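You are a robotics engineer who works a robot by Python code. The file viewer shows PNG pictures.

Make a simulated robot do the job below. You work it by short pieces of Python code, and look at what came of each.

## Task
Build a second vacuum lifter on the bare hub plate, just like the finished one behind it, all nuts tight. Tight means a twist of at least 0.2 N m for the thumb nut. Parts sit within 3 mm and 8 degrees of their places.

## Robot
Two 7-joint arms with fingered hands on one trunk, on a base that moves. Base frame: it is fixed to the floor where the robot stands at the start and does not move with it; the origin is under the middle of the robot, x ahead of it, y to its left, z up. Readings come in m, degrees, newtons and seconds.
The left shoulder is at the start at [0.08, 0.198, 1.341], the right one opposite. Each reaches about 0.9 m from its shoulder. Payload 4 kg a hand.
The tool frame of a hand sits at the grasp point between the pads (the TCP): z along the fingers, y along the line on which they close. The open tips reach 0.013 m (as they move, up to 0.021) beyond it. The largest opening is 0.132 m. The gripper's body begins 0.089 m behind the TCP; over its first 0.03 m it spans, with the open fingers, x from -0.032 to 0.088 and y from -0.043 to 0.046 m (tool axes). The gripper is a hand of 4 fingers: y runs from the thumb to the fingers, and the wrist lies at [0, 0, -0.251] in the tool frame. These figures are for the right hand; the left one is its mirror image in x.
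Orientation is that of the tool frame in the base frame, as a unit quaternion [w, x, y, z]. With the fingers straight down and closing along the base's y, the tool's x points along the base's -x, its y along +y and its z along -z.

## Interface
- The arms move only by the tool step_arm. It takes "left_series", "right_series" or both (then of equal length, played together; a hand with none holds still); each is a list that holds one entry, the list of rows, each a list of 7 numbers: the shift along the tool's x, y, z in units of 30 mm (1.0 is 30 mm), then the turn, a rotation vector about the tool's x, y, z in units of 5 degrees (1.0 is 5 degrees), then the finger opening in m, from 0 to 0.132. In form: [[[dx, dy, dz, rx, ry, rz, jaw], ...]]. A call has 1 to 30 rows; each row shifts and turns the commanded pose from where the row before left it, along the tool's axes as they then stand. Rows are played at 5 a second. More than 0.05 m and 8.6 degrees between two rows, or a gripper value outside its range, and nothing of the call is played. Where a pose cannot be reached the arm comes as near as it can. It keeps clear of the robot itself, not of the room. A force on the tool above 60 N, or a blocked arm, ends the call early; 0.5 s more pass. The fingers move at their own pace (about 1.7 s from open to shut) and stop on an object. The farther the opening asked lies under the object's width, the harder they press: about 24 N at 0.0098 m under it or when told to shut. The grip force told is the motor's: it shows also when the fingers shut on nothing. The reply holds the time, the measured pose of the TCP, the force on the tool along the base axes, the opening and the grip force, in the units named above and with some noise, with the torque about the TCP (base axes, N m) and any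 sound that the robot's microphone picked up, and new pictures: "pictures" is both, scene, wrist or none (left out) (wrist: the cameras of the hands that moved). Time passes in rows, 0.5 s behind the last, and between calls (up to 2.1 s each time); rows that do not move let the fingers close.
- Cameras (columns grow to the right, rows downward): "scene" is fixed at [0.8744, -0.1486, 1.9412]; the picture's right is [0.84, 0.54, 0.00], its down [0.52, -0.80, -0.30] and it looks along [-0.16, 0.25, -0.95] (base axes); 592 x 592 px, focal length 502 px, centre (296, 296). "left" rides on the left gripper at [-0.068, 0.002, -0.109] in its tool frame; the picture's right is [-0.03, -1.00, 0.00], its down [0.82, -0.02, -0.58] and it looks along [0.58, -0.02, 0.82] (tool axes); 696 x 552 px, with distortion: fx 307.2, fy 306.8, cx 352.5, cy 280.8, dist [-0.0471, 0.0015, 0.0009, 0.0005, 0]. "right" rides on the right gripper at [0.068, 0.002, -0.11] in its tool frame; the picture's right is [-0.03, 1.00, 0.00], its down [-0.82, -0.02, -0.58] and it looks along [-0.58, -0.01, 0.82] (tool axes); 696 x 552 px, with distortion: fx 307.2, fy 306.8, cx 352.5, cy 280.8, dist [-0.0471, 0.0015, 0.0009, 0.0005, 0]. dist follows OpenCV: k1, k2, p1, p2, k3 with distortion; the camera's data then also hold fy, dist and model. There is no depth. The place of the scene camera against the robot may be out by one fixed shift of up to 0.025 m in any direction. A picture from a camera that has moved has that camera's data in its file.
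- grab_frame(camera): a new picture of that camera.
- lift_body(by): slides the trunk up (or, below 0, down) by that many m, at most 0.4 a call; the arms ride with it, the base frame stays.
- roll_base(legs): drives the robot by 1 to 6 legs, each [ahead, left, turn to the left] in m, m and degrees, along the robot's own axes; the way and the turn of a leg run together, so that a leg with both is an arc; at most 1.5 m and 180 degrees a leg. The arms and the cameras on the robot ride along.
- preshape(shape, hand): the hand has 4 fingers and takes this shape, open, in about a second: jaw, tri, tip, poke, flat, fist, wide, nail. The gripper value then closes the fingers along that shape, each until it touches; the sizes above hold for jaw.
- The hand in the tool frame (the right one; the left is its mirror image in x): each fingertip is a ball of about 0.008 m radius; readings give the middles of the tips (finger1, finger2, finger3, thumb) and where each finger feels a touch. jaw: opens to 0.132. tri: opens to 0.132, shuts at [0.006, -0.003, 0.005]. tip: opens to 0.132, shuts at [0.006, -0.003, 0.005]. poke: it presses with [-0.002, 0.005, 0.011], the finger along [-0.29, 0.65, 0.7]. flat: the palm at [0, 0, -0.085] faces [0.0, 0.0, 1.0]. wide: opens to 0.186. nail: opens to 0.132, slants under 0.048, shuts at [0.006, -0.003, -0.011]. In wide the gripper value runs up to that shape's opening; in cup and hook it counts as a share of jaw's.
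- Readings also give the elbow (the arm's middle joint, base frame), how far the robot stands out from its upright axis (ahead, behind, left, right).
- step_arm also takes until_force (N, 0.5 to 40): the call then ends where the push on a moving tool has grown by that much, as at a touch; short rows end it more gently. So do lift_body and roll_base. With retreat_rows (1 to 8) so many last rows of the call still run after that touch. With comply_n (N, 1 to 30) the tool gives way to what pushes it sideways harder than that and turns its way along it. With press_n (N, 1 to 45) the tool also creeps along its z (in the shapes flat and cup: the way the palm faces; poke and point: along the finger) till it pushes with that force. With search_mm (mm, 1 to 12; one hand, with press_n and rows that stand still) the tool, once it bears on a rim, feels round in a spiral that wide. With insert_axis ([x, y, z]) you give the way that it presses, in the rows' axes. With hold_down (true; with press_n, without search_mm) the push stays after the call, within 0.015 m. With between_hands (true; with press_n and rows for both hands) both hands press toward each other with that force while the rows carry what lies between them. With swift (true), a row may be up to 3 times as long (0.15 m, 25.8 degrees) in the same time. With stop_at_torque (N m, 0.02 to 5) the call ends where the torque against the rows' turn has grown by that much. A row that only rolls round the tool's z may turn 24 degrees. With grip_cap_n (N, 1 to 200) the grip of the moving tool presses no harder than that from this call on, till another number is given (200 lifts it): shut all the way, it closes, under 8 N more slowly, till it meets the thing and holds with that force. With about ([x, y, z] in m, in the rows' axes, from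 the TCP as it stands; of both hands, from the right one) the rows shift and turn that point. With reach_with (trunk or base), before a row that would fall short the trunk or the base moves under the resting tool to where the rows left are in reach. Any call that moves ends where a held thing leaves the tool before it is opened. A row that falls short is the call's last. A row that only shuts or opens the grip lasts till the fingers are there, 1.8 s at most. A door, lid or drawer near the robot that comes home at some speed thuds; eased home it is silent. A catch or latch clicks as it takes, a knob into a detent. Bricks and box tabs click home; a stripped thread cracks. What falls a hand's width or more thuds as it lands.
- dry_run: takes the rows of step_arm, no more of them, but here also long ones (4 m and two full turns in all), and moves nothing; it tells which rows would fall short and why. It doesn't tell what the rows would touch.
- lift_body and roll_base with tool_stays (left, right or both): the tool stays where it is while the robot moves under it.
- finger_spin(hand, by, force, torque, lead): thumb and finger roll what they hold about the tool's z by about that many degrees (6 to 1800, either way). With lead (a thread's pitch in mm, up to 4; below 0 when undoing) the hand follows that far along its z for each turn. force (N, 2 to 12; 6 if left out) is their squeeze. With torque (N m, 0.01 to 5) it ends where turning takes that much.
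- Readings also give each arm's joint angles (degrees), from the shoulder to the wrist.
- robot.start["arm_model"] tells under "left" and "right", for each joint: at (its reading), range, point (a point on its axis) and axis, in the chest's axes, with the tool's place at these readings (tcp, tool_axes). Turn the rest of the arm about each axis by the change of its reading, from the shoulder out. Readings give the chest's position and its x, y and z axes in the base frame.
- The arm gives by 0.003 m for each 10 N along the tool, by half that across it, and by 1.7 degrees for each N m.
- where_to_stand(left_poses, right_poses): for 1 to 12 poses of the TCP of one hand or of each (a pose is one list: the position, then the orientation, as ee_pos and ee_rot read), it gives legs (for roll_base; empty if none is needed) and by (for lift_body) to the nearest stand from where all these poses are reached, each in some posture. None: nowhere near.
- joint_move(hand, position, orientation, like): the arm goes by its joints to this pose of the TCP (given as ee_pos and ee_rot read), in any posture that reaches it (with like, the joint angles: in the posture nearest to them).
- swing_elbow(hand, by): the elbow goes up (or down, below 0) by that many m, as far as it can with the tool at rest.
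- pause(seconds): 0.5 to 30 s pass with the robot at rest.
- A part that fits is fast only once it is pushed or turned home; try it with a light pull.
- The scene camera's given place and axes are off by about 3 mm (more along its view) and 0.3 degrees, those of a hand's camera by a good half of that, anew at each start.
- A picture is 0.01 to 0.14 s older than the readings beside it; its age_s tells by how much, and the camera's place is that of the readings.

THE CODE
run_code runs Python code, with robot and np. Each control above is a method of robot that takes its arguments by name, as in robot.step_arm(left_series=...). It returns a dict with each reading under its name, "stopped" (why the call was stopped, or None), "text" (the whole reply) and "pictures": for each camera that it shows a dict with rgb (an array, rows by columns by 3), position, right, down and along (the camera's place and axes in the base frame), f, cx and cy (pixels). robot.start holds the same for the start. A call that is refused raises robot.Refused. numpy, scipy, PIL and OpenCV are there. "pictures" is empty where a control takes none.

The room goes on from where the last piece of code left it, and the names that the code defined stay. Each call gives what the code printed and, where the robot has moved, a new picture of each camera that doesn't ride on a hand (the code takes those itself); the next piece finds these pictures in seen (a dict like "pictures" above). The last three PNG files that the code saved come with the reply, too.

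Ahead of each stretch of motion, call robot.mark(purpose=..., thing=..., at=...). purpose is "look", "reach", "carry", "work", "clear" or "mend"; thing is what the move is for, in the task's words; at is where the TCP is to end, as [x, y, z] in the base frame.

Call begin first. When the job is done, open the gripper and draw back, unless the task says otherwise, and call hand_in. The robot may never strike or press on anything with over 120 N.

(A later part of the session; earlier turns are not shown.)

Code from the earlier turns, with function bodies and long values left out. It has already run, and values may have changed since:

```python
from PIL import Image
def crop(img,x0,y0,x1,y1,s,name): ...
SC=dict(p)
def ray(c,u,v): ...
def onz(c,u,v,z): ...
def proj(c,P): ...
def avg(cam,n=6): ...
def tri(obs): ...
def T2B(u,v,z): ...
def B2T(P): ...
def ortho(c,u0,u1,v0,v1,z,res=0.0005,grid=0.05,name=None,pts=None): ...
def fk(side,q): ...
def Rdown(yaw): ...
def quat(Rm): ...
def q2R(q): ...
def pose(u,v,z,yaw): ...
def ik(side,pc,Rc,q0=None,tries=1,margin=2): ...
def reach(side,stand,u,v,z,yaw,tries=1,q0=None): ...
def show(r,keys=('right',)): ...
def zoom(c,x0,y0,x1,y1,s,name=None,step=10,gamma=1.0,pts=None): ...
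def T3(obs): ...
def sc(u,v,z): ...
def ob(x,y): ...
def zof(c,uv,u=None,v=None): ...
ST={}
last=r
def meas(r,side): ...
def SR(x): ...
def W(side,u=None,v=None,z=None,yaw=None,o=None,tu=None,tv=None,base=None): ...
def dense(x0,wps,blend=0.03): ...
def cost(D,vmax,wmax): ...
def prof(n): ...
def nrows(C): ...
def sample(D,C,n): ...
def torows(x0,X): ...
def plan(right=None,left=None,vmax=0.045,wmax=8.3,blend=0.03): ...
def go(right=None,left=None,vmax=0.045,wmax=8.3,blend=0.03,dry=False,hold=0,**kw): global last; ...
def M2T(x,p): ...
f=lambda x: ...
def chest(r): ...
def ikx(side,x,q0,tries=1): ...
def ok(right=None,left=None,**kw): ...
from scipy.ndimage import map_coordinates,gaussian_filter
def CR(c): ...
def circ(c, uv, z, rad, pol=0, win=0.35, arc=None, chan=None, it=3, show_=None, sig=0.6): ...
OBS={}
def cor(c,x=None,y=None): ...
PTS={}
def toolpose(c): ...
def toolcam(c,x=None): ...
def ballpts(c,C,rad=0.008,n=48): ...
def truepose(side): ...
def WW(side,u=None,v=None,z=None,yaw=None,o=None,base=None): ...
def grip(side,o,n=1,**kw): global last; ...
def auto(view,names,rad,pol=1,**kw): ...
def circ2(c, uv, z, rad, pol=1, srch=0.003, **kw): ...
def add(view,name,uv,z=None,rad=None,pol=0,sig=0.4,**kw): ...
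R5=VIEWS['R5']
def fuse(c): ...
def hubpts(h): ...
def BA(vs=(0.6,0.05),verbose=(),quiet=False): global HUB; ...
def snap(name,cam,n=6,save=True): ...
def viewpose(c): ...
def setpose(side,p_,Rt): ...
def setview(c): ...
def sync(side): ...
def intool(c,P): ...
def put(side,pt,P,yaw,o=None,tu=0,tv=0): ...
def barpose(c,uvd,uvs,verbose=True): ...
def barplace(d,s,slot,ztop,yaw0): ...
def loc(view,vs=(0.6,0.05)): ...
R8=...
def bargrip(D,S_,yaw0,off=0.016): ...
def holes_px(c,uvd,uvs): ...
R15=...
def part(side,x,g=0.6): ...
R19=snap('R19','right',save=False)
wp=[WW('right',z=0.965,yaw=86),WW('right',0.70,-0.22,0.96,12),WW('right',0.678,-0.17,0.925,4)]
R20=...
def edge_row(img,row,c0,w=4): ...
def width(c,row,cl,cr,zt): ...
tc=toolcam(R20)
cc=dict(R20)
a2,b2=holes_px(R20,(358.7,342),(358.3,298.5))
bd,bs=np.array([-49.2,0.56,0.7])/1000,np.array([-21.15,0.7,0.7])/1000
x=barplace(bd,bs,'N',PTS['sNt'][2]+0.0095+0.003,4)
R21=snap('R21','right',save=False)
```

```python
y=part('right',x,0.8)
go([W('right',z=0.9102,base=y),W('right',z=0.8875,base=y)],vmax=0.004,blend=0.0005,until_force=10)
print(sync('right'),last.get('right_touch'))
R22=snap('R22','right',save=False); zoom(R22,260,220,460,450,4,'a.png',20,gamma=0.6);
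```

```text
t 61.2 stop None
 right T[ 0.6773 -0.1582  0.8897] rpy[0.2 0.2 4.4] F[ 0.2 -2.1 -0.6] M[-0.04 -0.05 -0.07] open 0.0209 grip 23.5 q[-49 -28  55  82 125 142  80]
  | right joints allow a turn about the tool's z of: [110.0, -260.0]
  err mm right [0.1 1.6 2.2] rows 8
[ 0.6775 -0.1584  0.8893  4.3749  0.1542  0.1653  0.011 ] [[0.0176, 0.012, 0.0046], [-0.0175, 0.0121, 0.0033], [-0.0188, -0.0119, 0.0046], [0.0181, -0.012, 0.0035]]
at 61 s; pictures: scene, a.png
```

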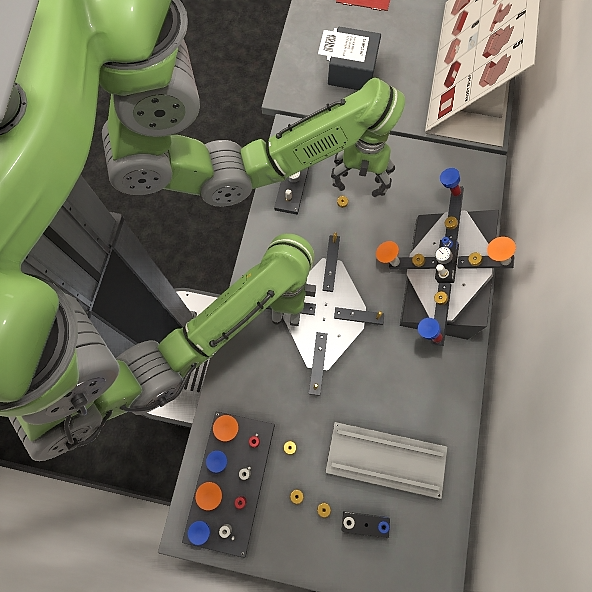

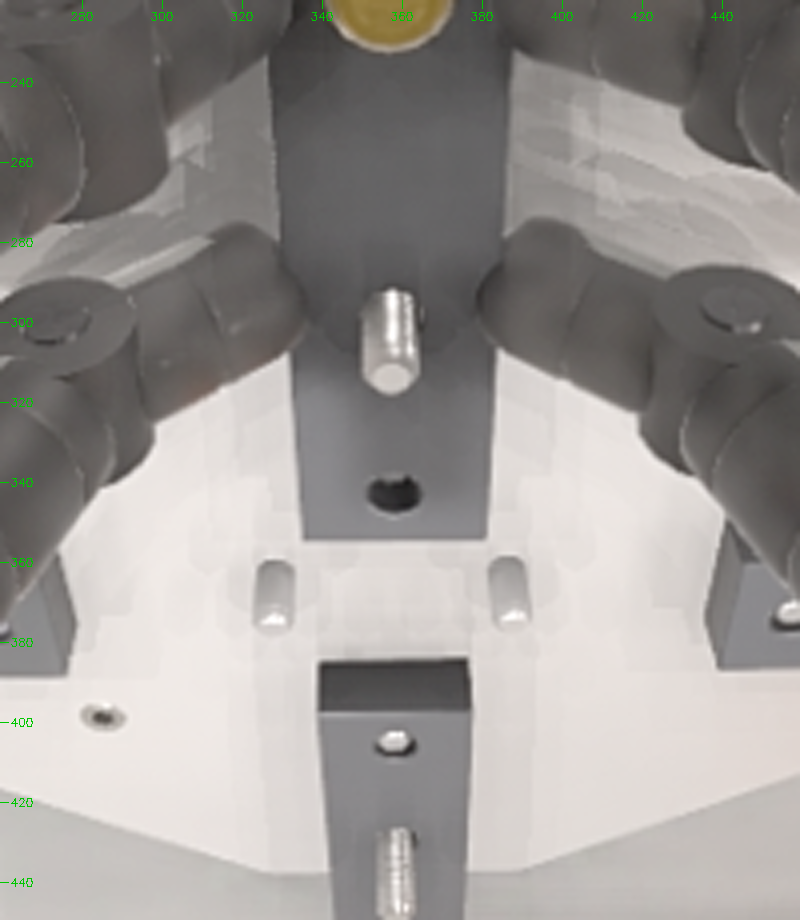

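```python
go([W('right',v=ST['right'][1]-0.0004,z=0.8875)],vmax=0.004)
robot.mark(purpose='clear',thing='second short arm',at=list(T2B(0.6775,-0.1585,0.96)))
go([W('right',z=0.8905,o=0.034)],vmax=0.004)
Bc=(PTS['Bw']+PTS['Bb']+PTS['Bm'])/3; e=PTS['Bb']-PTS['Bw']; byaw=np.degrees(np.arctan2(e[1],e[0])); print(Bc,byaw,np.linalg.norm(e))
robot.mark(purpose='reach',thing='ejector block',at=list(T2B(Bc[0],Bc[1],0.885)))
wp=[WW('right',z=0.965,o=0.036),WW('right',0.80,-0.40,0.965,5,0.05),WW('right',Bc[0],Bc[1],0.95,byaw,0.052),WW('right',Bc[0],Bc[1],0.915,byaw,0.052)]
if ok(wp): go(wp,blend=0.035); R23=snap('R23','right')
zoom(R8,290,320,440,410,7,'a.png',gamma=0.6);
```

```text
t 61.7 stop None
 right T[ 0.6778 -0.1594  0.8864] rpy[0.  0.1 4.6] F[-0.1  0.6 -1.6] M[ 0.01 -0.   -0.02] open 0.0209 grip 23.6 q[-49 -28  55  82 125 141  80]
  | right joints allow a turn about the tool's z of: [110.0, -260.0]
  err mm right [ 0.2 -0.6 -1.1] rows 1
t 62.6 stop None
 right T[ 0.6773 -0.1583  0.8899] rpy[0.1 0.1 4.6] F[ 0.5 -0.2  0.3] M[ 0.    0.03 -0.03] open 0.0258 grip 0.1 q[-49 -28  55  82 125 142  79]
  | right joints allow a turn about the tool's z of: [110.0, -260.0]
  err mm right [-0.2  0.5 -0.6] rows 2
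[ 0.91345517 -0.55037234  0.88665763] 5.2618485865720706 0.0660924558063545
15 ['every row is in reach']
t 66.5 stop None
 right T[ 0.9143 -0.552   0.9155] rpy[ 0.1 -0.1  4.9] F[-0.   0.4 -0.6] M[-0.02 -0.02  0.01] open 0.0517 grip 0.1 q[ 18   2  54  47 133 130  21]
  | right joints allow a turn about the tool's z of: [170.0, -200.0]
  err mm right [ 0.8 -1.7  0.5] rows 14
at 67 s; pictures: scene, R23.png, a.png
```

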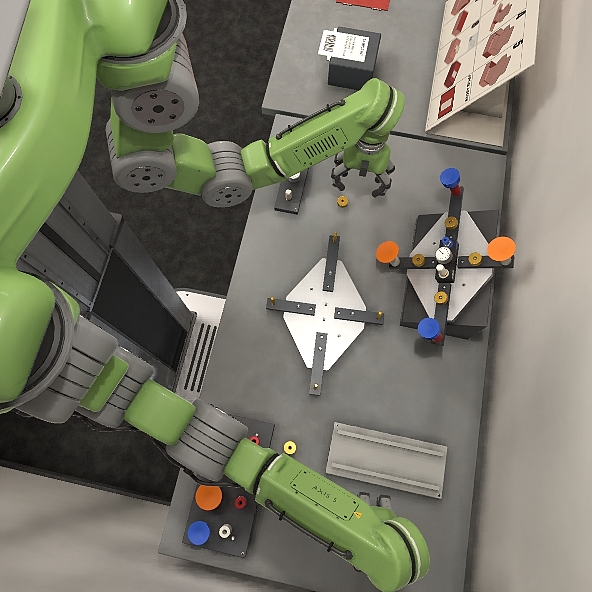

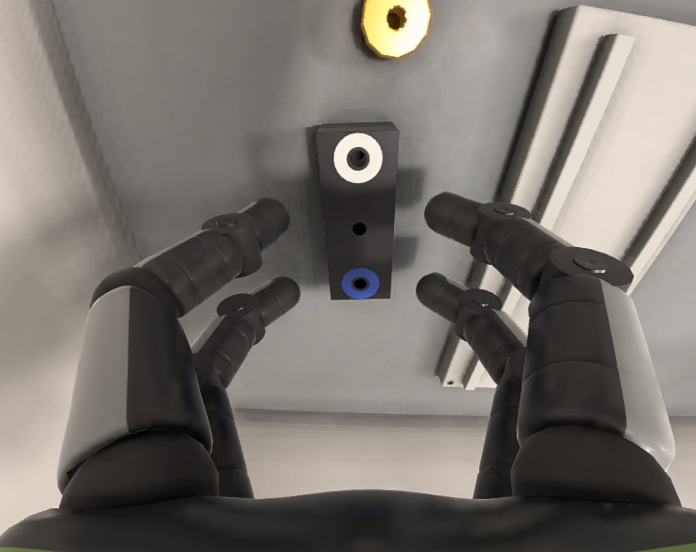

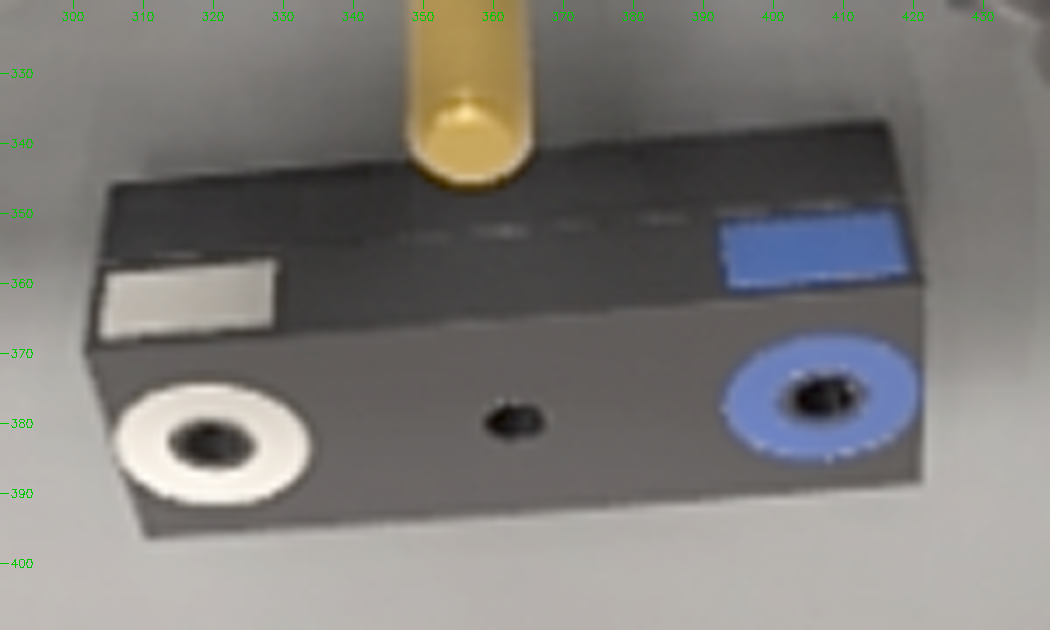

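```python
auto('R23',['Bw'],0.0047,sig=0.25); auto('R23',['Bm'],0.0032,sig=0.3); auto('R23',['Bb'],0.0047,chan=(0,0,1),sig=0.3); auto('R23',['N3'],0.0032)
BA(quiet=True,verbose=('B','N'))
c=cor(R8); zt=PTS['Bm'][2]
C4=[B2T(onz(c,*uv,zt)) for uv in [(301.7,369.7),(421.5,360),(421,388.3),(310.3,396.5)]]; print(np.round(C4,4),np.mean(C4,0),np.linalg.norm(C4[0]-C4[1]),np.linalg.norm(C4[1]-C4[2]))
print(zof(c,(305.3,346.3),C4[0][0],C4[0][1]),zof(c,(416.3,337),C4[1][0],C4[1][1]))
```

```text
R23 Bw [357.7 158.6] [ 0.881  -0.5535] d 9.8 rms 0.01 good 1.00
R23 Bm [359.1 228.6] [ 0.9139 -0.5505] d 6.7 rms 0.05 good 1.00
R23 Bb [359.9 283.5] [ 0.9465 -0.5476] d 9.7 rms 0.06 good 1.00
R23 N3 [396.3  17.5] [ 0.8312 -0.5426] d 7.3 rms 0.11 good 1.00
right [-1.89  0.58  3.78 -0.1   0.11  0.09] sd [0.27 0.99 1.39 0.06 0.06 0.05]
HUB [ 755.98 -153.29  876.9     3.98   56.95   29.86   28.05   16.96   22.52    8.33    9.16   35.98   47.99]
R11 rms 0.41 dv [-0.43 -0.17  0.37  0.    0.01  0.01] [('bRt', [-1.0, 0.6])]
R23 rms 0.04 dv [-0.04 -0.27 -0.1   0.   -0.    0.  ] []
N1 [ 0.7422 -0.4438  0.8763] [0.3 0.3 1.7]
N3 [ 0.8309 -0.5426  0.8764] [0.3 0.4 1.8]
Bw [ 0.8807 -0.5536  0.8865] [0.3 0.4 1.8]
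Bm [ 0.9135 -0.5506  0.8864] [0.3 0.4 1.8]
N4 [0.7445 0.1207 0.8765] [0.4 0.7 1.8]
Bb [ 0.9465 -0.5477  0.8865] [0.4 0.5 1.8]
[[ 0.8688 -0.5375  0.8864]
 [ 0.9553 -0.5294  0.8864]
 [ 0.9585 -0.563   0.8864]
 [ 0.8714 -0.5709  0.8864]] [ 0.91351707 -0.55020148  0.88637306] 0.0869101949829881 0.033672485321571057
[ 0.8687 -0.5375  0.8636] [ 0.9554 -0.5294  0.8638]
at 67 s; pictures: none, as the robot has not moved
```

```python
print(setview(R23)); x=WW('right',0.9135,-0.5505,0.8855,5.15,0.046); y=part('right',x,0.7)
go([W('right',z=0.90,base=y),y],vmax=0.012)
print(sync('right'))
grip('right',0.021); print(last.get('right_touch'))
R24=snap('R24','right',save=False); zoom(R24,270,105,440,400,3,'a.png',gamma=0.5,step=20);
if last['right_grasp_force']>10 and len(last.get('right_touch',[]))==4:
    robot.mark(purpose='carry',thing='ejector block',at=list(T2B(0.756,-0.1533,0.899)))
    wp=[WW('right',z=0.97,yaw=8),WW('right',0.77,-0.19,0.965,88),WW('right',0.756,-0.1533,0.935,94)]
    if ok(wp): go(wp,blend=0.035); R25=snap('R25','right')
```

```text
[ 0.9133 -0.5525  0.9154  4.9716  0.0486 -0.2836  0.052 ]
t 67.8 stop None
 right T[ 0.9138 -0.5505  0.8863] rpy[ 0.1 -0.1  5.5] F[ 0.1 -0.4  1.3] M[0.03 0.01 0.  ] open 0.0466 grip 0.0 q[ 17   4  48  49 136 125  23]
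  | right joints allow a turn about the tool's z of: [160.0, -200.0]
  err mm right [0.4 0.6 0.8] rows 4
[ 0.9133 -0.5501  0.8857  5.5296  0.098  -0.1033  0.046 ]
t 69.0 stop None
 right T[ 0.9134 -0.5512  0.8845] rpy[ 0.1 -0.1  5.5] F[0.1 0.3 0.3] M[-0.01  0.03  0.02] open 0.0327 grip 24.1 q[ 17   4  48  49 136 125  23]
  | right joints allow a turn about the tool's z of: [150.0, -200.0]
[[0.0181, 0.0164, 0.0033], [-0.0176, 0.0176, 0.0037], [-0.018, -0.0177, 0.0042], [0.0179, -0.017, 0.0036]]
15 ['every row is in reach']
t 72.9 stop None
 right T[ 0.7589 -0.1523  0.9351] rpy[ 0.3  0.2 93.8] F[-0.3  1.1 -1.5] M[ 0.03 -0.03  0.  ] open 0.0325 grip 23.8 q[-41 -21  72  57 127 139 -16]
  | right joints allow a turn about the tool's z of: [210.0, -160.0]
  err mm right [2.9 1.  0.1] rows 14
at 73 s; pictures: scene, a.png, R25.png
```

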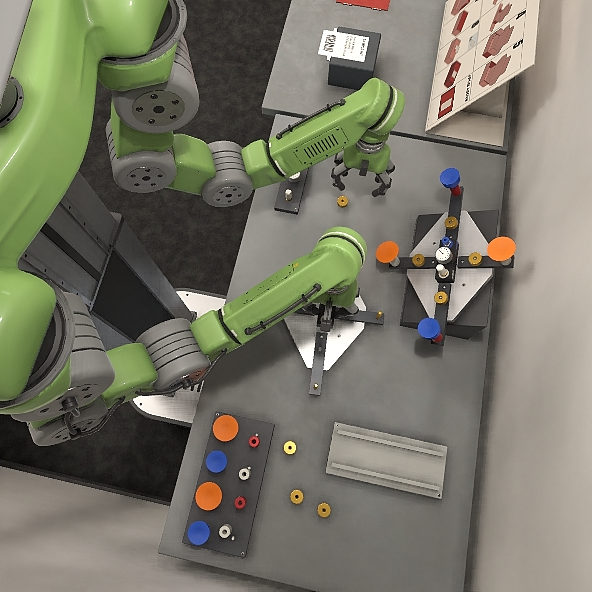

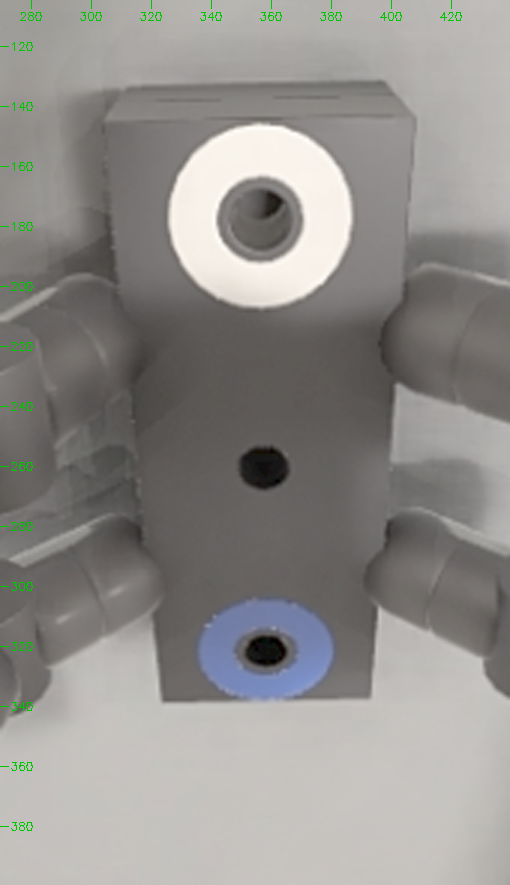

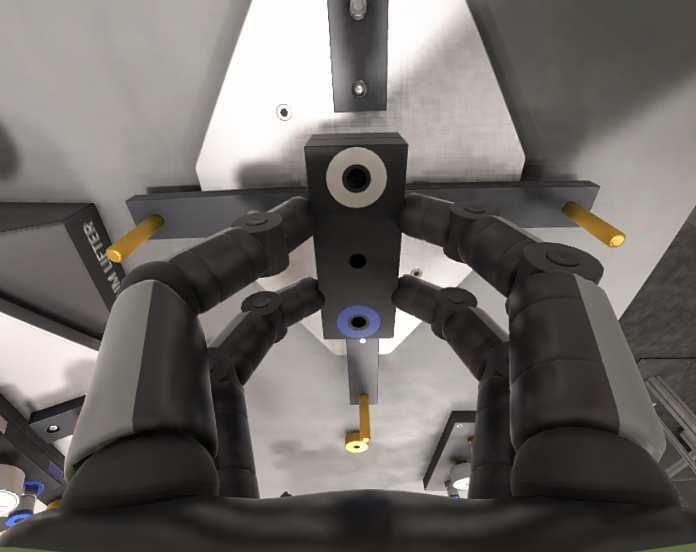

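```python
auto('R25',['h1'],0.0017,sig=0.25); auto('R25',['h2'],0.0017,sig=0.4,srch=0.002); auto('R25',['dRt'],0.0019,-1,sig=0.4,srch=0.002); add('R25','sLt',(362.5,340.5),sig=0.8); auto('R25',['N4'],0.003)
BA(quiet=True)
c=cor(R25); zt=B2T(viewpose(R25)[0])[2]+0.002
for it in range(3):
    w_=circ2(c,(356.5,177),zt,0.0112,-1,srch=0.001); b_=circ2(c,(358.3,321.5),zt,0.0112,-1,chan=(-1,0,1),srch=0.001); m_=circ2(c,(357.5,260.5),zt,0.0033,1,srch=0.001)
    k=0.0660/np.linalg.norm(w_[1]-b_[1]); print(zt,w_[1:],b_[1:],m_[1:],k); z_=zt; zt=c['position'][2]-(c['position'][2]-zt)*k
kw_,kb_,km_=[intool(R25,np.r_[o[1],z_]) for o in (w_,b_,m_)]; print((np.array([kw_,km_,kb_])*1000).round(2))
print(setview(R25))
def blockplace(ztop):
    a=B2T(SR(W('right',yaw=94,tu=0,tv=0))@(kb_-kw_)); b=PTS['bLt']-PTS['bRt']
    dy=np.degrees(np.arctan2(a[0]*b[1]-a[1]*b[0],a[:2]@b[:2])); P=(PTS['bLt']+PTS['bRt'])/2; P[2]=ztop
    return put('right',(kw_+kb_+km_)/3,P,94+dy)
x=blockplace(0.886+0.0226+0.004); print(x)
y=part('right',x,0.8)
go([W('right',z=y[2]+0.006,base=y),y],vmax=0.01,blend=0.005)
R26=snap('R26','right',save=False)
auto('R26',['h1'],0.0017,sig=0.25); auto('R26',['dRt'],0.0019,-1,sig=0.4,srch=0.002); loc('R26')
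print(setview(R26)); print(((x-ST['right'])[:3]*1000).round(2),(x-ST['right'])[3:6])
zoom(R26,240,0,480,400,3,'a.png',20,gamma=0.8,pts=proj(cor(R26),[T2B(*PTS[k]) for k in ('sRt','sLt','h2','h1','bLt','bRt','dRt')]));
```

```text
R25 h1 [283.6 112.1] [ 0.7952 -0.1993] d 3.4 rms 0.05 good 1.00
R25 h2 [416.1 273.2] [ 0.717  -0.1087] d 3.2 rms 0.04 good 1.00
R25 dRt [358.4  89. ] [ 0.76   -0.2106] d 3.0 rms 0.07 good 1.00
R25 N4 [356.3 446.5] [0.7449 0.1201] d 6.1 rms 0.09 good 1.00
right [-1.91  0.62  3.82 -0.1   0.11  0.09] sd [0.26 0.99 1.39 0.06 0.06 0.05]
HUB [ 756.01 -153.35  876.81    3.98   56.96   29.86   28.06   16.97   22.59    8.38    9.19   35.99   48.01]
R11 rms 0.41 dv [-0.47 -0.2   0.37  0.    0.01  0.01] [('bRt', [-1.0, 0.6])]
R25 rms 0.16 dv [ 0.03  0.4   0.15 -0.01  0.01 -0.01] []
0.9373294792634028 (array([ 0.76064638, -0.18575743]), np.float64(0.010367943838576666), np.float64(0.002988535731909131), np.float64(1.0)) (array([ 0.75652869, -0.11967393]), np.float64(0.010457542618246258), np.float64(0.0044082941846029094), np.float64(1.0)) (array([ 0.75853916, -0.15285542]), np.float64(0.0034454496957453578), np.float64(0.005126460598359195), np.float64(1.0)) 0.9968032416523127
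0.9376666657436776 (array([ 0.76066093, -0.18585387]), np.float64(0.010337135441939677), np.float64(0.007633735284388009), np.float64(1.0)) (array([ 0.7565522 , -0.11998648]), np.float64(0.010424720758731437), np.float64(0.0026361446442118436), np.float64(1.0)) (array([ 0.75855545, -0.15305976]), np.float64(0.0034371279959565437), np.float64(0.003123228833761026), np.float64(1.0)) 1.000069552348799
0.9376593529791799 (array([ 0.76066181, -0.18585125]), np.float64(0.010337248672849568), np.float64(0.006234434360013162), np.float64(1.0)) (array([ 0.75655355, -0.11998038]), np.float64(0.010425896548778759), np.float64(0.0026364541531554916), np.float64(1.0)) (array([ 0.75855508, -0.15305531]), np.float64(0.003437127995956559), np.float64(0.003123228833800274), np.float64(1.0)) 1.000017379867781
[[ 33.53   0.68  -2.2 ]
 [  0.67   0.61  -2.32]
 [-32.46   0.41  -2.45]]
[ 0.7591 -0.1524  0.9353 93.7986 -0.2322  0.2339  0.021 ]
[ 0.75653035 -0.15272673  0.91027475 94.21047138  0.          0.          0.021     ]
t 74.1 stop None
 right T[ 0.7556 -0.1532  0.9088] rpy[-0.   0.3 94.2] F[ 0.1 -0.4 -0.2] M[-0.   -0.03  0.06] open 0.0325 grip 24.2 q[-41 -21  67  59 130 134 -12]
  | right joints allow a turn about the tool's z of: [210.0, -170.0]
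  err mm right [-1.4 -0.5 -1.5] rows 4
R26 h1 [265.6 118.3] [ 0.7946 -0.1996] d 3.4 rms 0.03 good 1.00
R26 dRt [352.8  92. ] [ 0.7595 -0.211 ] d 3.0 rms 0.02 good 1.00
R26 dv [-0.52  0.8   0.15 -0.01 -0.01 -0.01] {'h1': [-0.1, 0.1], 'dRt': [0.0, -0.0]}
[ 0.7559 -0.1523  0.9091 94.2636 -0.2781 -0.117   0.021 ]
[ 0.65 -0.44  1.19] [-0.05313967  0.27812125  0.11698432]
at 74 s; pictures: scene, a.png
```

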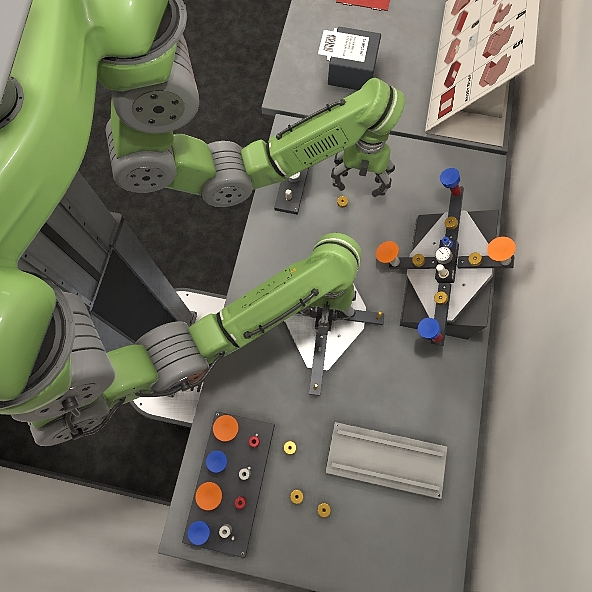

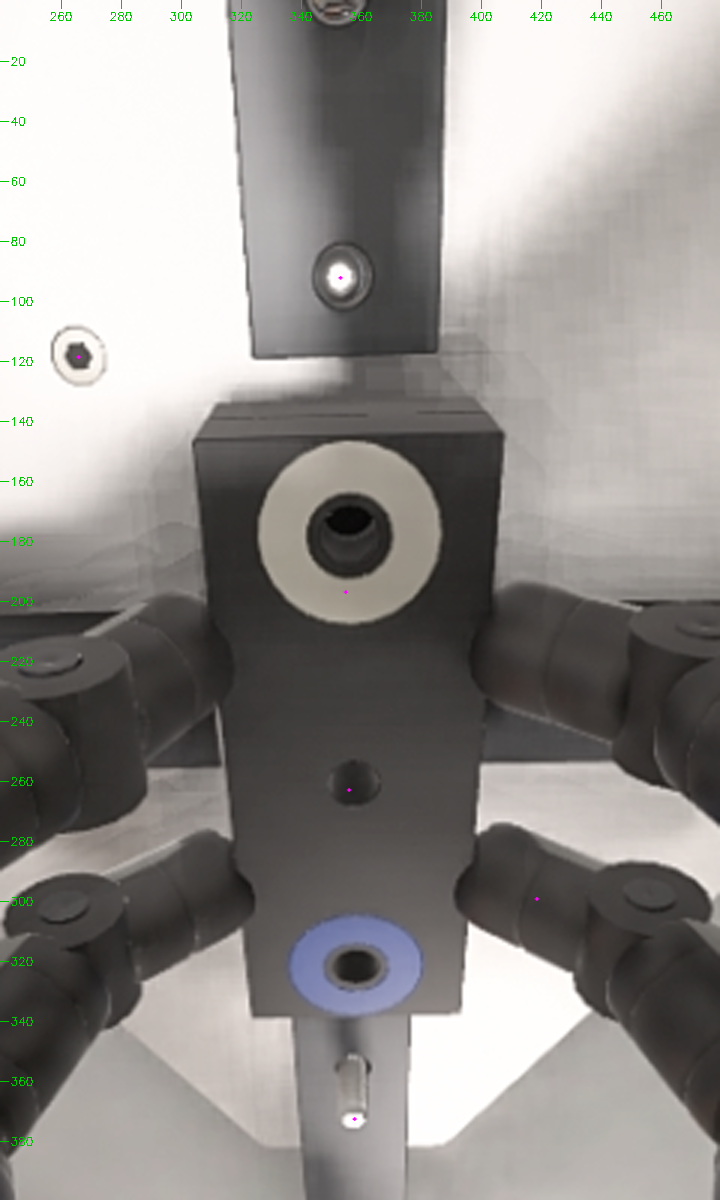

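```python
y=part('right',x,0.6)
go([W('right',z=0.9085,base=y),W('right',z=0.8955,base=y)],vmax=0.003,blend=0.0005,until_force=12)
print(sync('right'),last.get('right_touch'))
R27=snap('R27','right',save=False)
auto('R27',['h1'],0.0017,sig=0.25); auto('R27',['dRt'],0.0019,-1,sig=0.4,srch=0.002); loc('R27')
zoom(R27,240,0,480,400,3,'a.png',20,gamma=0.8);
```

```text
t 75.7 stop None
 right T[ 0.7552 -0.1535  0.8984] rpy[-0.1 -0.1 94.2] F[ 1.3 -0.3  3.8] M[-0.09  0.07  0.03] open 0.0328 grip 23.7 q[-41 -20  65  60 132 132 -11]
  | right joints allow a turn about the tool's z of: [200.0, -170.0]
  err mm right [-1.1 -0.9  2.9] rows 7
[ 0.7557 -0.1537  0.8979 94.3044  0.1133 -0.1064  0.021 ] [[0.0179, 0.0174, 0.0035], [-0.018, 0.0171, 0.0036], [-0.0181, -0.0169, 0.0044], [0.0179, -0.0175, 0.0036]]
R27 h1 [260.5 122.3] [ 0.7944 -0.2001] d 3.5 rms 0.05 good 1.00
R27 dRt [354.8  94.3] [ 0.7592 -0.2115] d 2.8 rms 0.04 good 1.00
R27 dv [-0.78  1.24  0.3  -0.01 -0.01 -0.01] {'h1': [-0.0, 0.0], 'dRt': [-0.0, 0.0]}
at 76 s; pictures: scene, a.png
```

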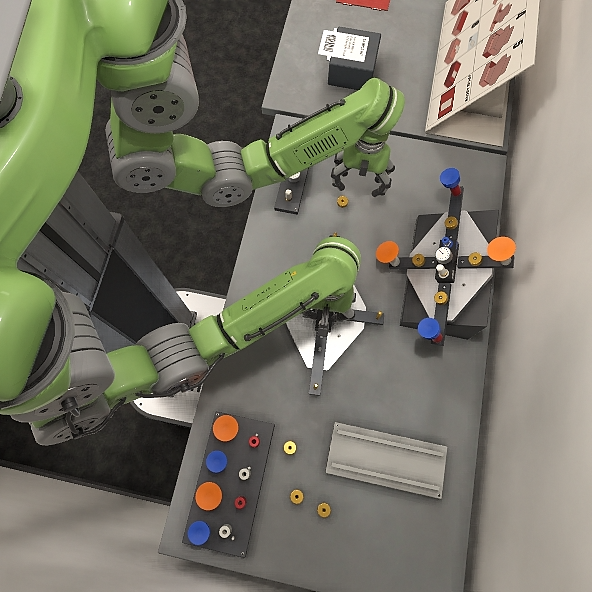

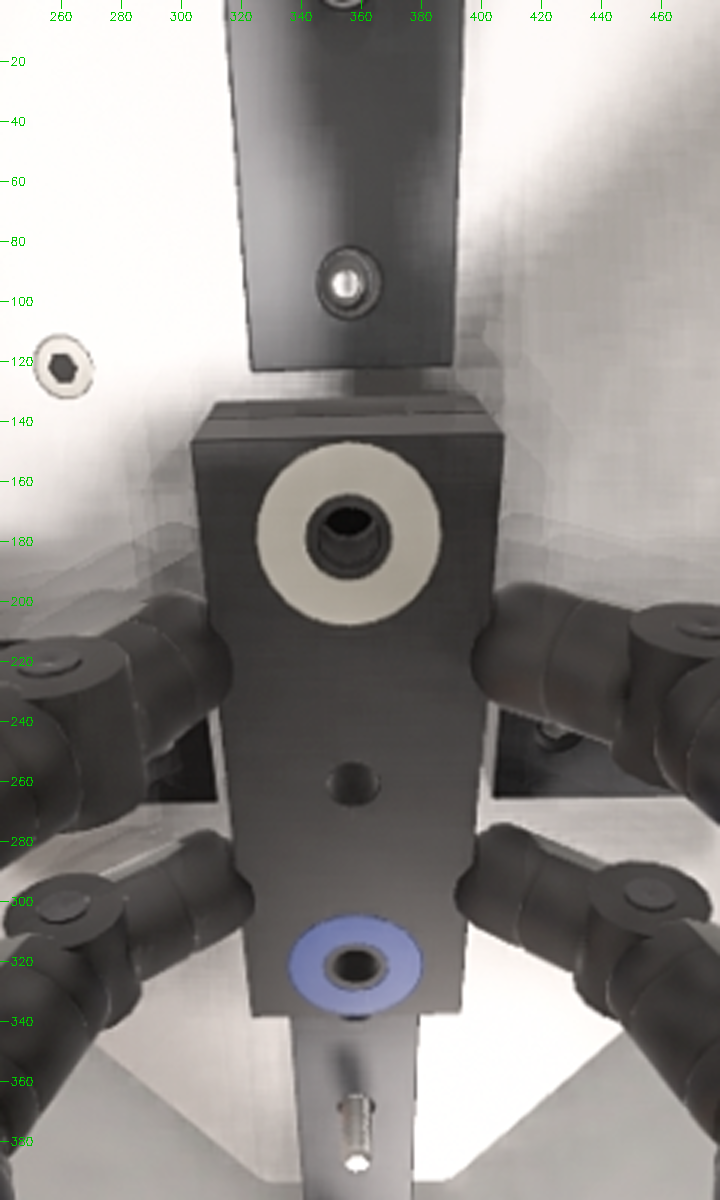

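```python
robot.mark(purpose='work',thing='ejector block',at=list(T2B(0.7557,-0.1537,0.897)))
go([W('right',z=ST['right'][2]-0.0035)],vmax=0.002,until_force=14)
print(sync('right'))
robot.mark(purpose='clear',thing='ejector block',at=list(T2B(0.7557,-0.1537,0.96)))
go([W('right',z=ST['right'][2]+0.0045,o=0.036),W('right',z=ST['right'][2]+0.007,o=0.046)],vmax=0.005,blend=0.001)
sync('right')
def emu(du,dv_,wps,side='right',dz=0):
    # would these waypoints be reached from a stand moved by (du,dv)?
    sh=np.array([du,dv_,dz,0,0,0,0]); X=[w-sh for w in wps]
    rows=torows(ST[side],plan(**{side:X},vmax=0.12,wmax=25,blend=0.001)[side])
    t=robot.dry_run(**{side+'_series':[rows[:30]]})['text'].split('\n')[0]; return len(rows),t[:170]
for du,dv_ in [(-0.08,0),(-0.10,0),(-0.10,-0.03),(-0.12,0)]:
    print(du,dv_)
    for tgt in [(0.605,-0.635,4),(0.605,-0.635,94),(0.655,-0.62,94),(0.605,-0.435,94),(0.744,0.015,94),(0.871,-0.145,94)]:
        print('  ',tgt,emu(du,dv_,[WW('right',z=0.97),WW('right',tgt[0],tgt[1],0.97,tgt[2]),WW('right',tgt[0],tgt[1],0.90,tgt[2])]))
```

```text
t 76.3 stop None
 right T[ 0.7554 -0.1534  0.898 ] rpy[-0.2 -0.1 94.2] F[-1.  -2.1 11. ] M[-0.08  0.09  0.02] open 0.0329 grip 23.8 q[-41 -20  65  60 132 131 -11]
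  | right joints allow a turn about the tool's z of: [200.0, -170.0]
  err mm right [-0.3  0.3  3.6] rows 2
[ 0.756  -0.1537  0.8975 94.3603  0.2001 -0.1346  0.021 ]
t 77.2 stop None
 right T[ 0.7572 -0.1522  0.8997] rpy[ 0.   0.  94.2] F[0.3 0.1 0.3] M[ 0.01 -0.    0.01] open 0.0389 grip 0.1 q[-41 -20  65  60 132 132 -11]
  | right joints allow a turn about the tool's z of: [200.0, -170.0]
  err mm right [ 1.2  1.5 -4.8] rows 2
-0.08 0
   (0.605, -0.635, 4) (8, "right hand would fall short: row 5, 6, 7, 8 (row 5: the arm would meet the robot's body; short by 0.043 m and 8.0 degrees; another posture of the arm reaches the last pos")
   (0.605, -0.635, 94) (8, "right hand would fall short: row 5, 6, 7, 8 (row 5: the arm would meet the robot's body; short by 0.043 m and 0.0 degrees; another posture of the arm reaches the last pos")
   (0.655, -0.62, 94) (8, "right hand would fall short: row 5 (row 5: the arm would meet the robot's body; short by 0.026 m and 0.0 degrees; another posture of the arm reaches the last pose; with r")
   (0.605, -0.435, 94) (6, 'every row is in reach')
   (0.744, 0.015, 94) (4, 'every row is in reach')
   (0.871, -0.145, 94) (4, 'every row is in reach')
-0.1 0
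   (0.605, -0.635, 4) (8, "right hand would fall short: row 5, 6, 7, 8 (row 5: the arm would meet the robot's body; short by 0.034 m and 6.0 degrees; another posture of the arm reaches the last pos")
   (0.605, -0.635, 94) (8, "right hand would fall short: row 5, 6, 7, 8 (row 5: the arm would meet the robot's body; short by 0.034 m and 0.0 degrees; another posture of the arm reaches the last pos")
   (0.655, -0.62, 94) (8, 'every row is in reach')
   (0.605, -0.435, 94) (7, 'every row is in reach')
   (0.744, 0.015, 94) (4, 'every row is in reach')
   (0.871, -0.145, 94) (4, 'every row is in reach')
-0.1 -0.03
   (0.605, -0.635, 4) (8, "right hand would fall short: row 6, 7, 8 (row 6: the arm would meet the robot's body; short by 0.116 m and 20.0 degrees; another posture of the arm reaches the last pose;")
   (0.605, -0.635, 94) (8, "right hand would fall short: row 6, 7, 8 (row 6: the arm would meet the robot's body; short by 0.116 m and 0.0 degrees; another posture of the arm reaches the last pose; ")
   (0.655, -0.62, 94) (8, 'every row is in reach')
   (0.605, -0.435, 94) (7, 'every row is in reach')
   (0.744, 0.015, 94) (4, 'every row is in reach')
   (0.871, -0.145, 94) (4, 'every row is in reach')
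-0.12 0
   (0.605, -0.635, 4) (8, 'every row is in reach')
   (0.605, -0.635, 94) (8, 'every row is in reach')
   (0.655, -0.62, 94) (8, 'every row is in reach')
   (0.605, -0.435, 94) (7, 'every row is in reach')
   (0.744, 0.015, 94) (5, 'every row is in reach')
   (0.871, -0.145, 94) (4, 'every row is in reach')
at 77 s; pictures: scene
```

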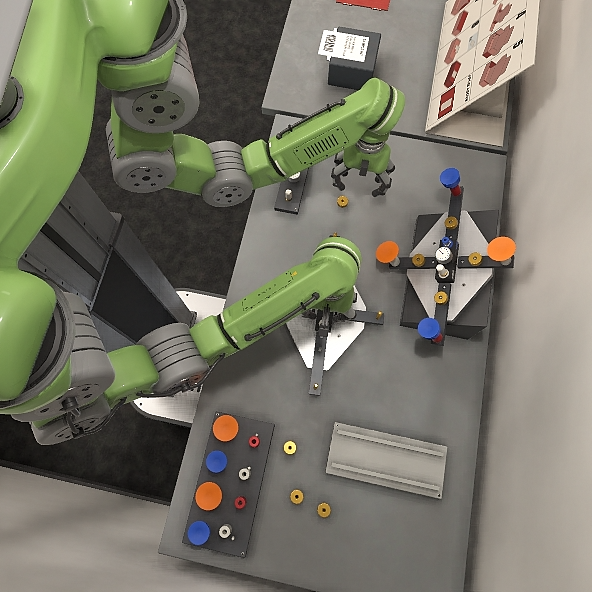

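```python
N1=PTS['N1']
robot.mark(purpose='reach',thing='first thumb nut',at=list(T2B(N1[0],N1[1],0.877)))
wp=[WW('right',z=0.965,o=0.06),WW('right',N1[0],-0.39,0.965,94,0.10),WW('right',N1[0],N1[1]-0.006,0.95,94,0.11)]
if ok(wp):
    go(wp); last=robot.preshape(shape='tip',hand='right'); print(last['text']); ST['right'][6]=0.132; R28=snap('R28','right')
```

```text
10 ["right hand would fall short: row 10 (row 10: the arm would meet the robot's body; short by 0.01 m and 0.0 degrees; the last pose is in reach with the trunk moved by 0.05 m; with reach_with the robot looks for a place from which the rows are in reach)"]
at 77 s; pictures: scene
```

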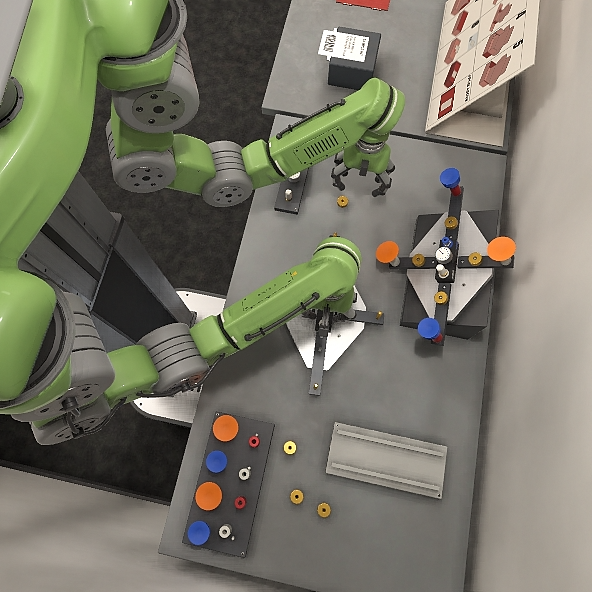

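```python
robot.mark(purpose='clear',thing='ejector block',at=list(T2B(0.757,-0.16,0.965)))
go([WW('right',z=0.935,o=0.05),WW('right',0.757,-0.17,0.965,94,0.06)],vmax=0.03)
robot.mark(purpose='reach',thing='first thumb nut',at=list(T2B(N1[0],N1[1],0.877)))
last=robot.roll_base(legs=[[-0.12,0,0]],tool_stays='both'); show(last,('right','left')); print(last['robot x, y, heading'],last['trunk travel left (down, up)'])
print(sync('right'),sync('left'))
wp=[WW('right',N1[0],-0.39,0.965,94,0.10),WW('right',N1[0],N1[1]-0.006,0.945,94,0.11)]
if ok(wp):
    go(wp); last=robot.preshape(shape='tip',hand='right'); print(last['text']); ST['right'][6]=0.132; R28=snap('R28','right')
```

```text
t 78.9 stop None
 right T[ 0.7555 -0.1678  0.9646] rpy[ 0.1  0.1 93.7] F[-0.2  0.8  1.2] M[-0.01 -0.04 -0.01] open 0.0595 grip 0.1 q[-39 -25  79  58 120 147 -24]
  | right joints allow a turn about the tool's z of: [210.0, -150.0]
  err mm right [-1.5  2.2 -0.4] rows 4
t 81.9 stop None
 right T[ 0.7537 -0.1685  0.9657] rpy[ 0.2  0.1 93.7] F[-0.2  0.4  0. ] M[ 0.02 -0.01 -0.02] open 0.0595 grip 0.0 q[-30   3  63  42 126 139 -27]
 left T[0.7719 0.1409 0.9335] rpy[ 0.1 -0.1 90.1] F[0.7 0.4 0.1] M[0.   0.01 0.  ] open 0.0605 grip 0.1 q[ 20   7  38  68 119 149 -81]
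[0.3156, -0.1077, 21.3] [-0.767, 0.073]
[ 0.7545 -0.1687  0.9656 93.6965 -0.15    0.2145  0.06  ] [ 0.7727  0.1414  0.933  90.1752 -0.0377  0.0726  0.06  ]
9 ['every row is in reach']
t 84.2 stop None
 right T[ 0.743  -0.4497  0.9449] rpy[ 0.1  0.1 93.7] F[0.5 0.7 0.3] M[-0.01  0.    0.  ] open 0.1085 grip 0.1 q[  6 -21  80  50 128 138 -62]
  | right joints allow a turn about the tool's z of: [250.0, -110.0]
  err mm right [ 0.8  0.1 -0.1] rows 9
t: 85.1
left_ee_pos: [0.6698, 0.4089, 0.9335]
left_ee_rot: [0.0, 0.825, -0.565, -0.001]
left_ft_force: [-0.2, -0.2, 0.4]
left_ft_torque: [0.03, 0.0, 0.04]
left_opening: 0.0605
left_grasp_force: 0.1
left_shape: jaw
left_fingertips: [[-0.0182, 0.0386, 0.0053], [0.0182, 0.0375, 0.0051], [0.0181, -0.0384, 0.0052], [-0.0184, -0.0391, 0.0047]]
left_joint angles: [19.8, 7.6, 37.8, 68.7, 117.3, 151.1, -82.7]
left_elbow: [0.4472, 0.2146, 1.0967]
right_ee_pos: [0.8538, -0.1514, 0.9458]
right_ee_rot: [0.002, 0.842, -0.539, 0.0]
right_ft_force: [0.2, 0.5, 0.0]
right_ft_torque: [-0.01, -0.01, 0.01]
right_opening: 0.1308
right_grasp_force: 0.1
right_shape: tip
right_fingertips: [[0.0179, 0.0741, 0.0054], [-0.0186, 0.0737, 0.0051], [-0.0175, -0.0737, 0.0049], [0.0183, -0.0742, 0.0044]]
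right_joint angles: [5.4, -21.3, 79.4, 49.8, 127.4, 137.9, -61.4]
right_elbow: [0.5611, -0.2326, 1.1375]
trunk travel left (down, up): [-0.759, 0.081]
robot x, y, heading: [0.3157, -0.1076, 21.3]
stands out: [0.587, 0.275, 0.448, 0.331]
chest position: [0.3206, -0.1055, 1.3534]
chest axes: [[0.9314, 0.3641, -0.0022], [-0.3641, 0.9314, -0.0004], [0.0019, 0.0012, 1.0]]
at 85 s; pictures: scene, R28.png
```

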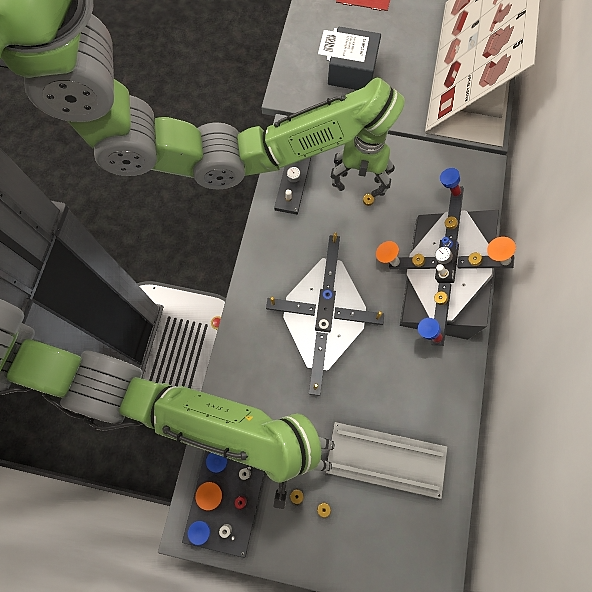

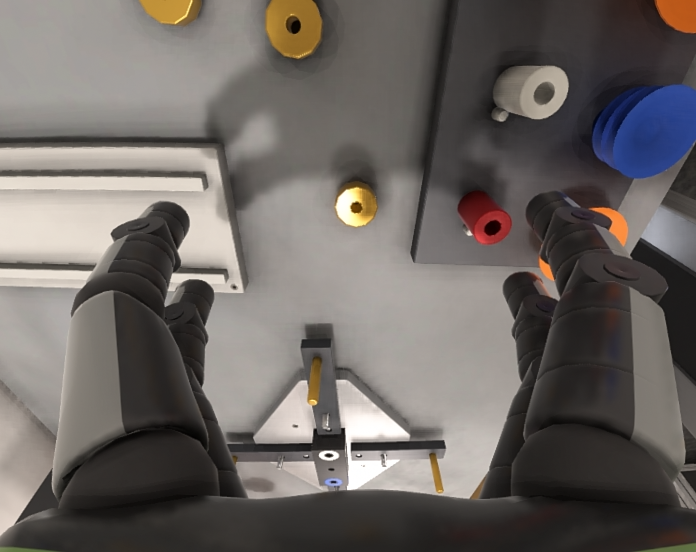

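```python
L4=snap('L4','left')
S2=avg('scene'); S2['cam']='scene'
Image.fromarray(np.hstack([zoom(SC,270,130,410,250,4,step=20),zoom(S2,270,130,410,250,4,step=20)])).save('a.png')
print(B2T(onz(cor(S2),368,199,0.8765)),PTS['N4'])
```

```text
[0.80280118 0.13605068 0.8765    ] [0.74458279 0.12074265 0.87649109]
at 85 s; pictures: L4.png, a.png
```

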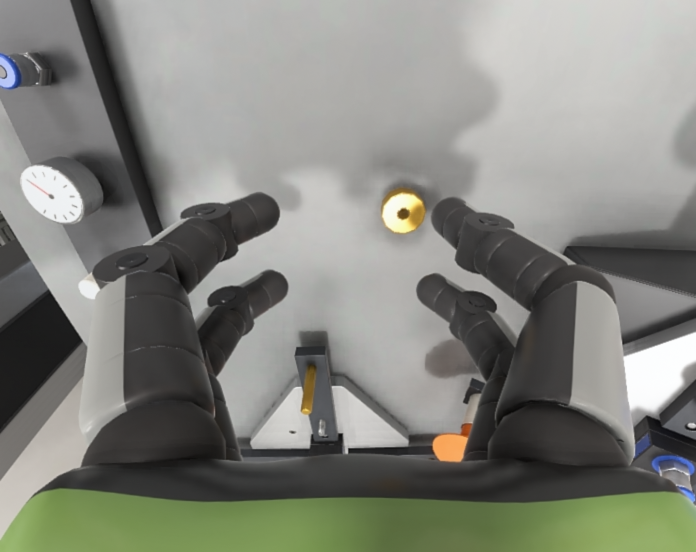

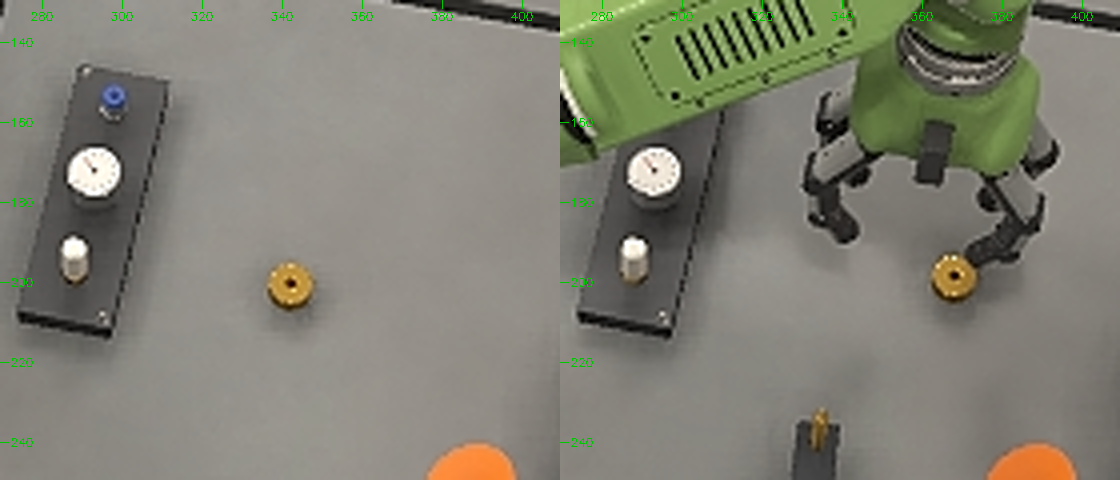

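```python
for k in [k for k in OBS if k[1]=='N4']: OBS[k[0],'N4old']=OBS.pop(k)
PTS['N4old']=PTS.pop('N4')
auto('R28',['N1'],0.0032); auto('R28',['SR1','SW1'],0.0042,chan=(1,0,0)); auto('R28',['rk'],0.0014); add('R28','N2',(293.5,25),0.8764,0.0034,1); add('S','N2',(296.3,496.5),0.8764,0.0125,-1); add('R5','N2',(333,442),0.8764,0.003,1);add('R6','N2',(352.5,468),0.8764,0.003,1)
BA(quiet=True,verbose=('N','S'))
print(setview(R28))
go([WW('right',N1[0],N1[1]-0.006,0.925,94,0.036)],vmax=0.006,hold=3)
print(last['right_fingertips']); R29=snap('R29','right')
```

```text
R28 N1 [355.9 207.2] [ 0.7414 -0.4449] d 7.0 rms 0.09 good 1.00
R28 SR1 [492.1 227.5] [ 0.6707 -0.4488] d 8.6 rms 0.06 good 1.00
R28 SW1 [543.8  93.1] [ 0.6665 -0.511 ] d 8.6 rms 0.00 good 1.00
R28 rk [234.  286.7] [ 0.8253 -0.3828] d 2.7 rms 0.09 good 0.81
R28 N2 [292.8  24.5] [ 0.774  -0.5313] d 6.7 rms 0.04 good 1.00
S N2 [296.4 496.2] [ 0.7743 -0.5301] d 24.6 rms 0.12 good 1.00
R5 N2 [332.4 443.1] [ 0.7747 -0.5299] d 5.7 rms 0.09 good 1.00
R6 N2 [352.5 468.2] [ 0.7745 -0.5302] d 5.8 rms 0.11 good 1.00
right [-2.05  0.76  3.92 -0.08  0.1   0.09] sd [0.24 0.99 1.4  0.05 0.06 0.05]
HUB [ 755.95 -153.5   876.64    3.97   57.01   29.88   28.08   16.98   22.62    8.4     9.22   36.01   48.05]
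R11 rms 0.41 dv [-0.46 -0.37  0.3   0.01  0.    0.02] [('bRt', [-1.0, 0.6])]
N1 [ 0.7421 -0.4441  0.8762] [0.3 0.3 1.7]
SR1 [ 0.6714 -0.4479  0.9063] [0.3 0.3 1.7]
SW1 [ 0.6671 -0.51    0.9063] [0.4 0.3 1.7]
N3 [ 0.8309 -0.5428  0.8763] [0.3 0.4 1.8]
SR2 [ 0.6717 -0.561   0.9062] [0.7 0.6 1.8]
N4old [0.7446 0.1207 0.8763] [0.4 0.7 1.8]
N2 [ 0.7746 -0.5305  0.8762] [0.3 0.4 1.8]
[ 0.7432 -0.449   0.9446 93.7757 -0.167   0.1808  0.132 ]
t 87.5 stop None
 right T[ 0.7417 -0.4503  0.9255] rpy[-0.3  0.2 94.2] F[ 0.2  0.2 -0.7] M[ 0.01 -0.04  0.04] open 0.0356 grip 0.0 q[  6 -21  76  52 130 134 -59]
  | right joints allow a turn about the tool's z of: [250.0, -120.0]
  err mm right [-0.5 -0.5  0.5] rows 10
[[0.0182, 0.0227, 0.0053], [-0.0174, 0.0241, 0.0052], [-0.0179, -0.0229, 0.0051], [0.0188, -0.0257, 0.0054]]
at 87 s; pictures: scene, R29.png
```

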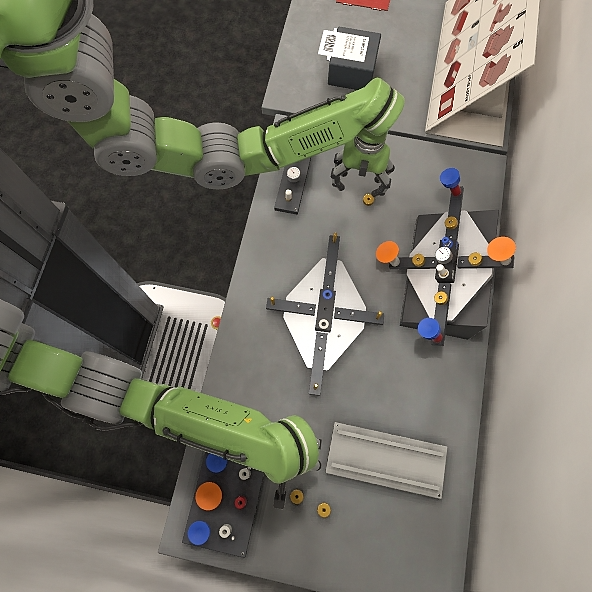

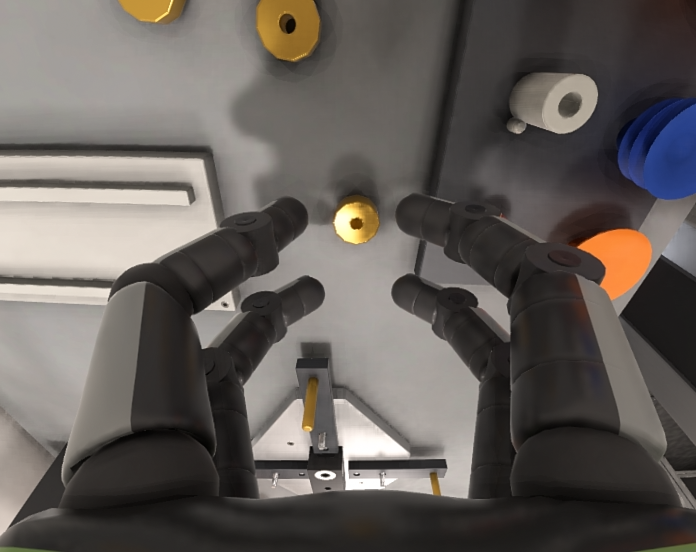

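```python
robot.mark(purpose='look',thing='where the fingertip pinch meets',at=list(T2B(*ST['right'][:3])))
grip('right',0.004); print(last['right_fingertips'],last.get('right_touch')); R30=snap('R30','right')
```

```text
t 89.4 stop None
 right T[ 0.7417 -0.4503  0.9255] rpy[-0.3  0.2 94.2] F[-0.4  0.1  0.1] M[-0.    0.02 -0.02] open 0.0054 grip 0.1 q[  6 -21  76  52 130 134 -59]
  | right joints allow a turn about the tool's z of: [250.0, -120.0]
[[0.0177, 0.0061, 0.0033], [-0.0172, 0.0084, 0.0029], [-0.0178, -0.0047, 0.0022], [0.017, -0.0059, 0.0037]] None
at 89 s; pictures: scene, R30.png
```

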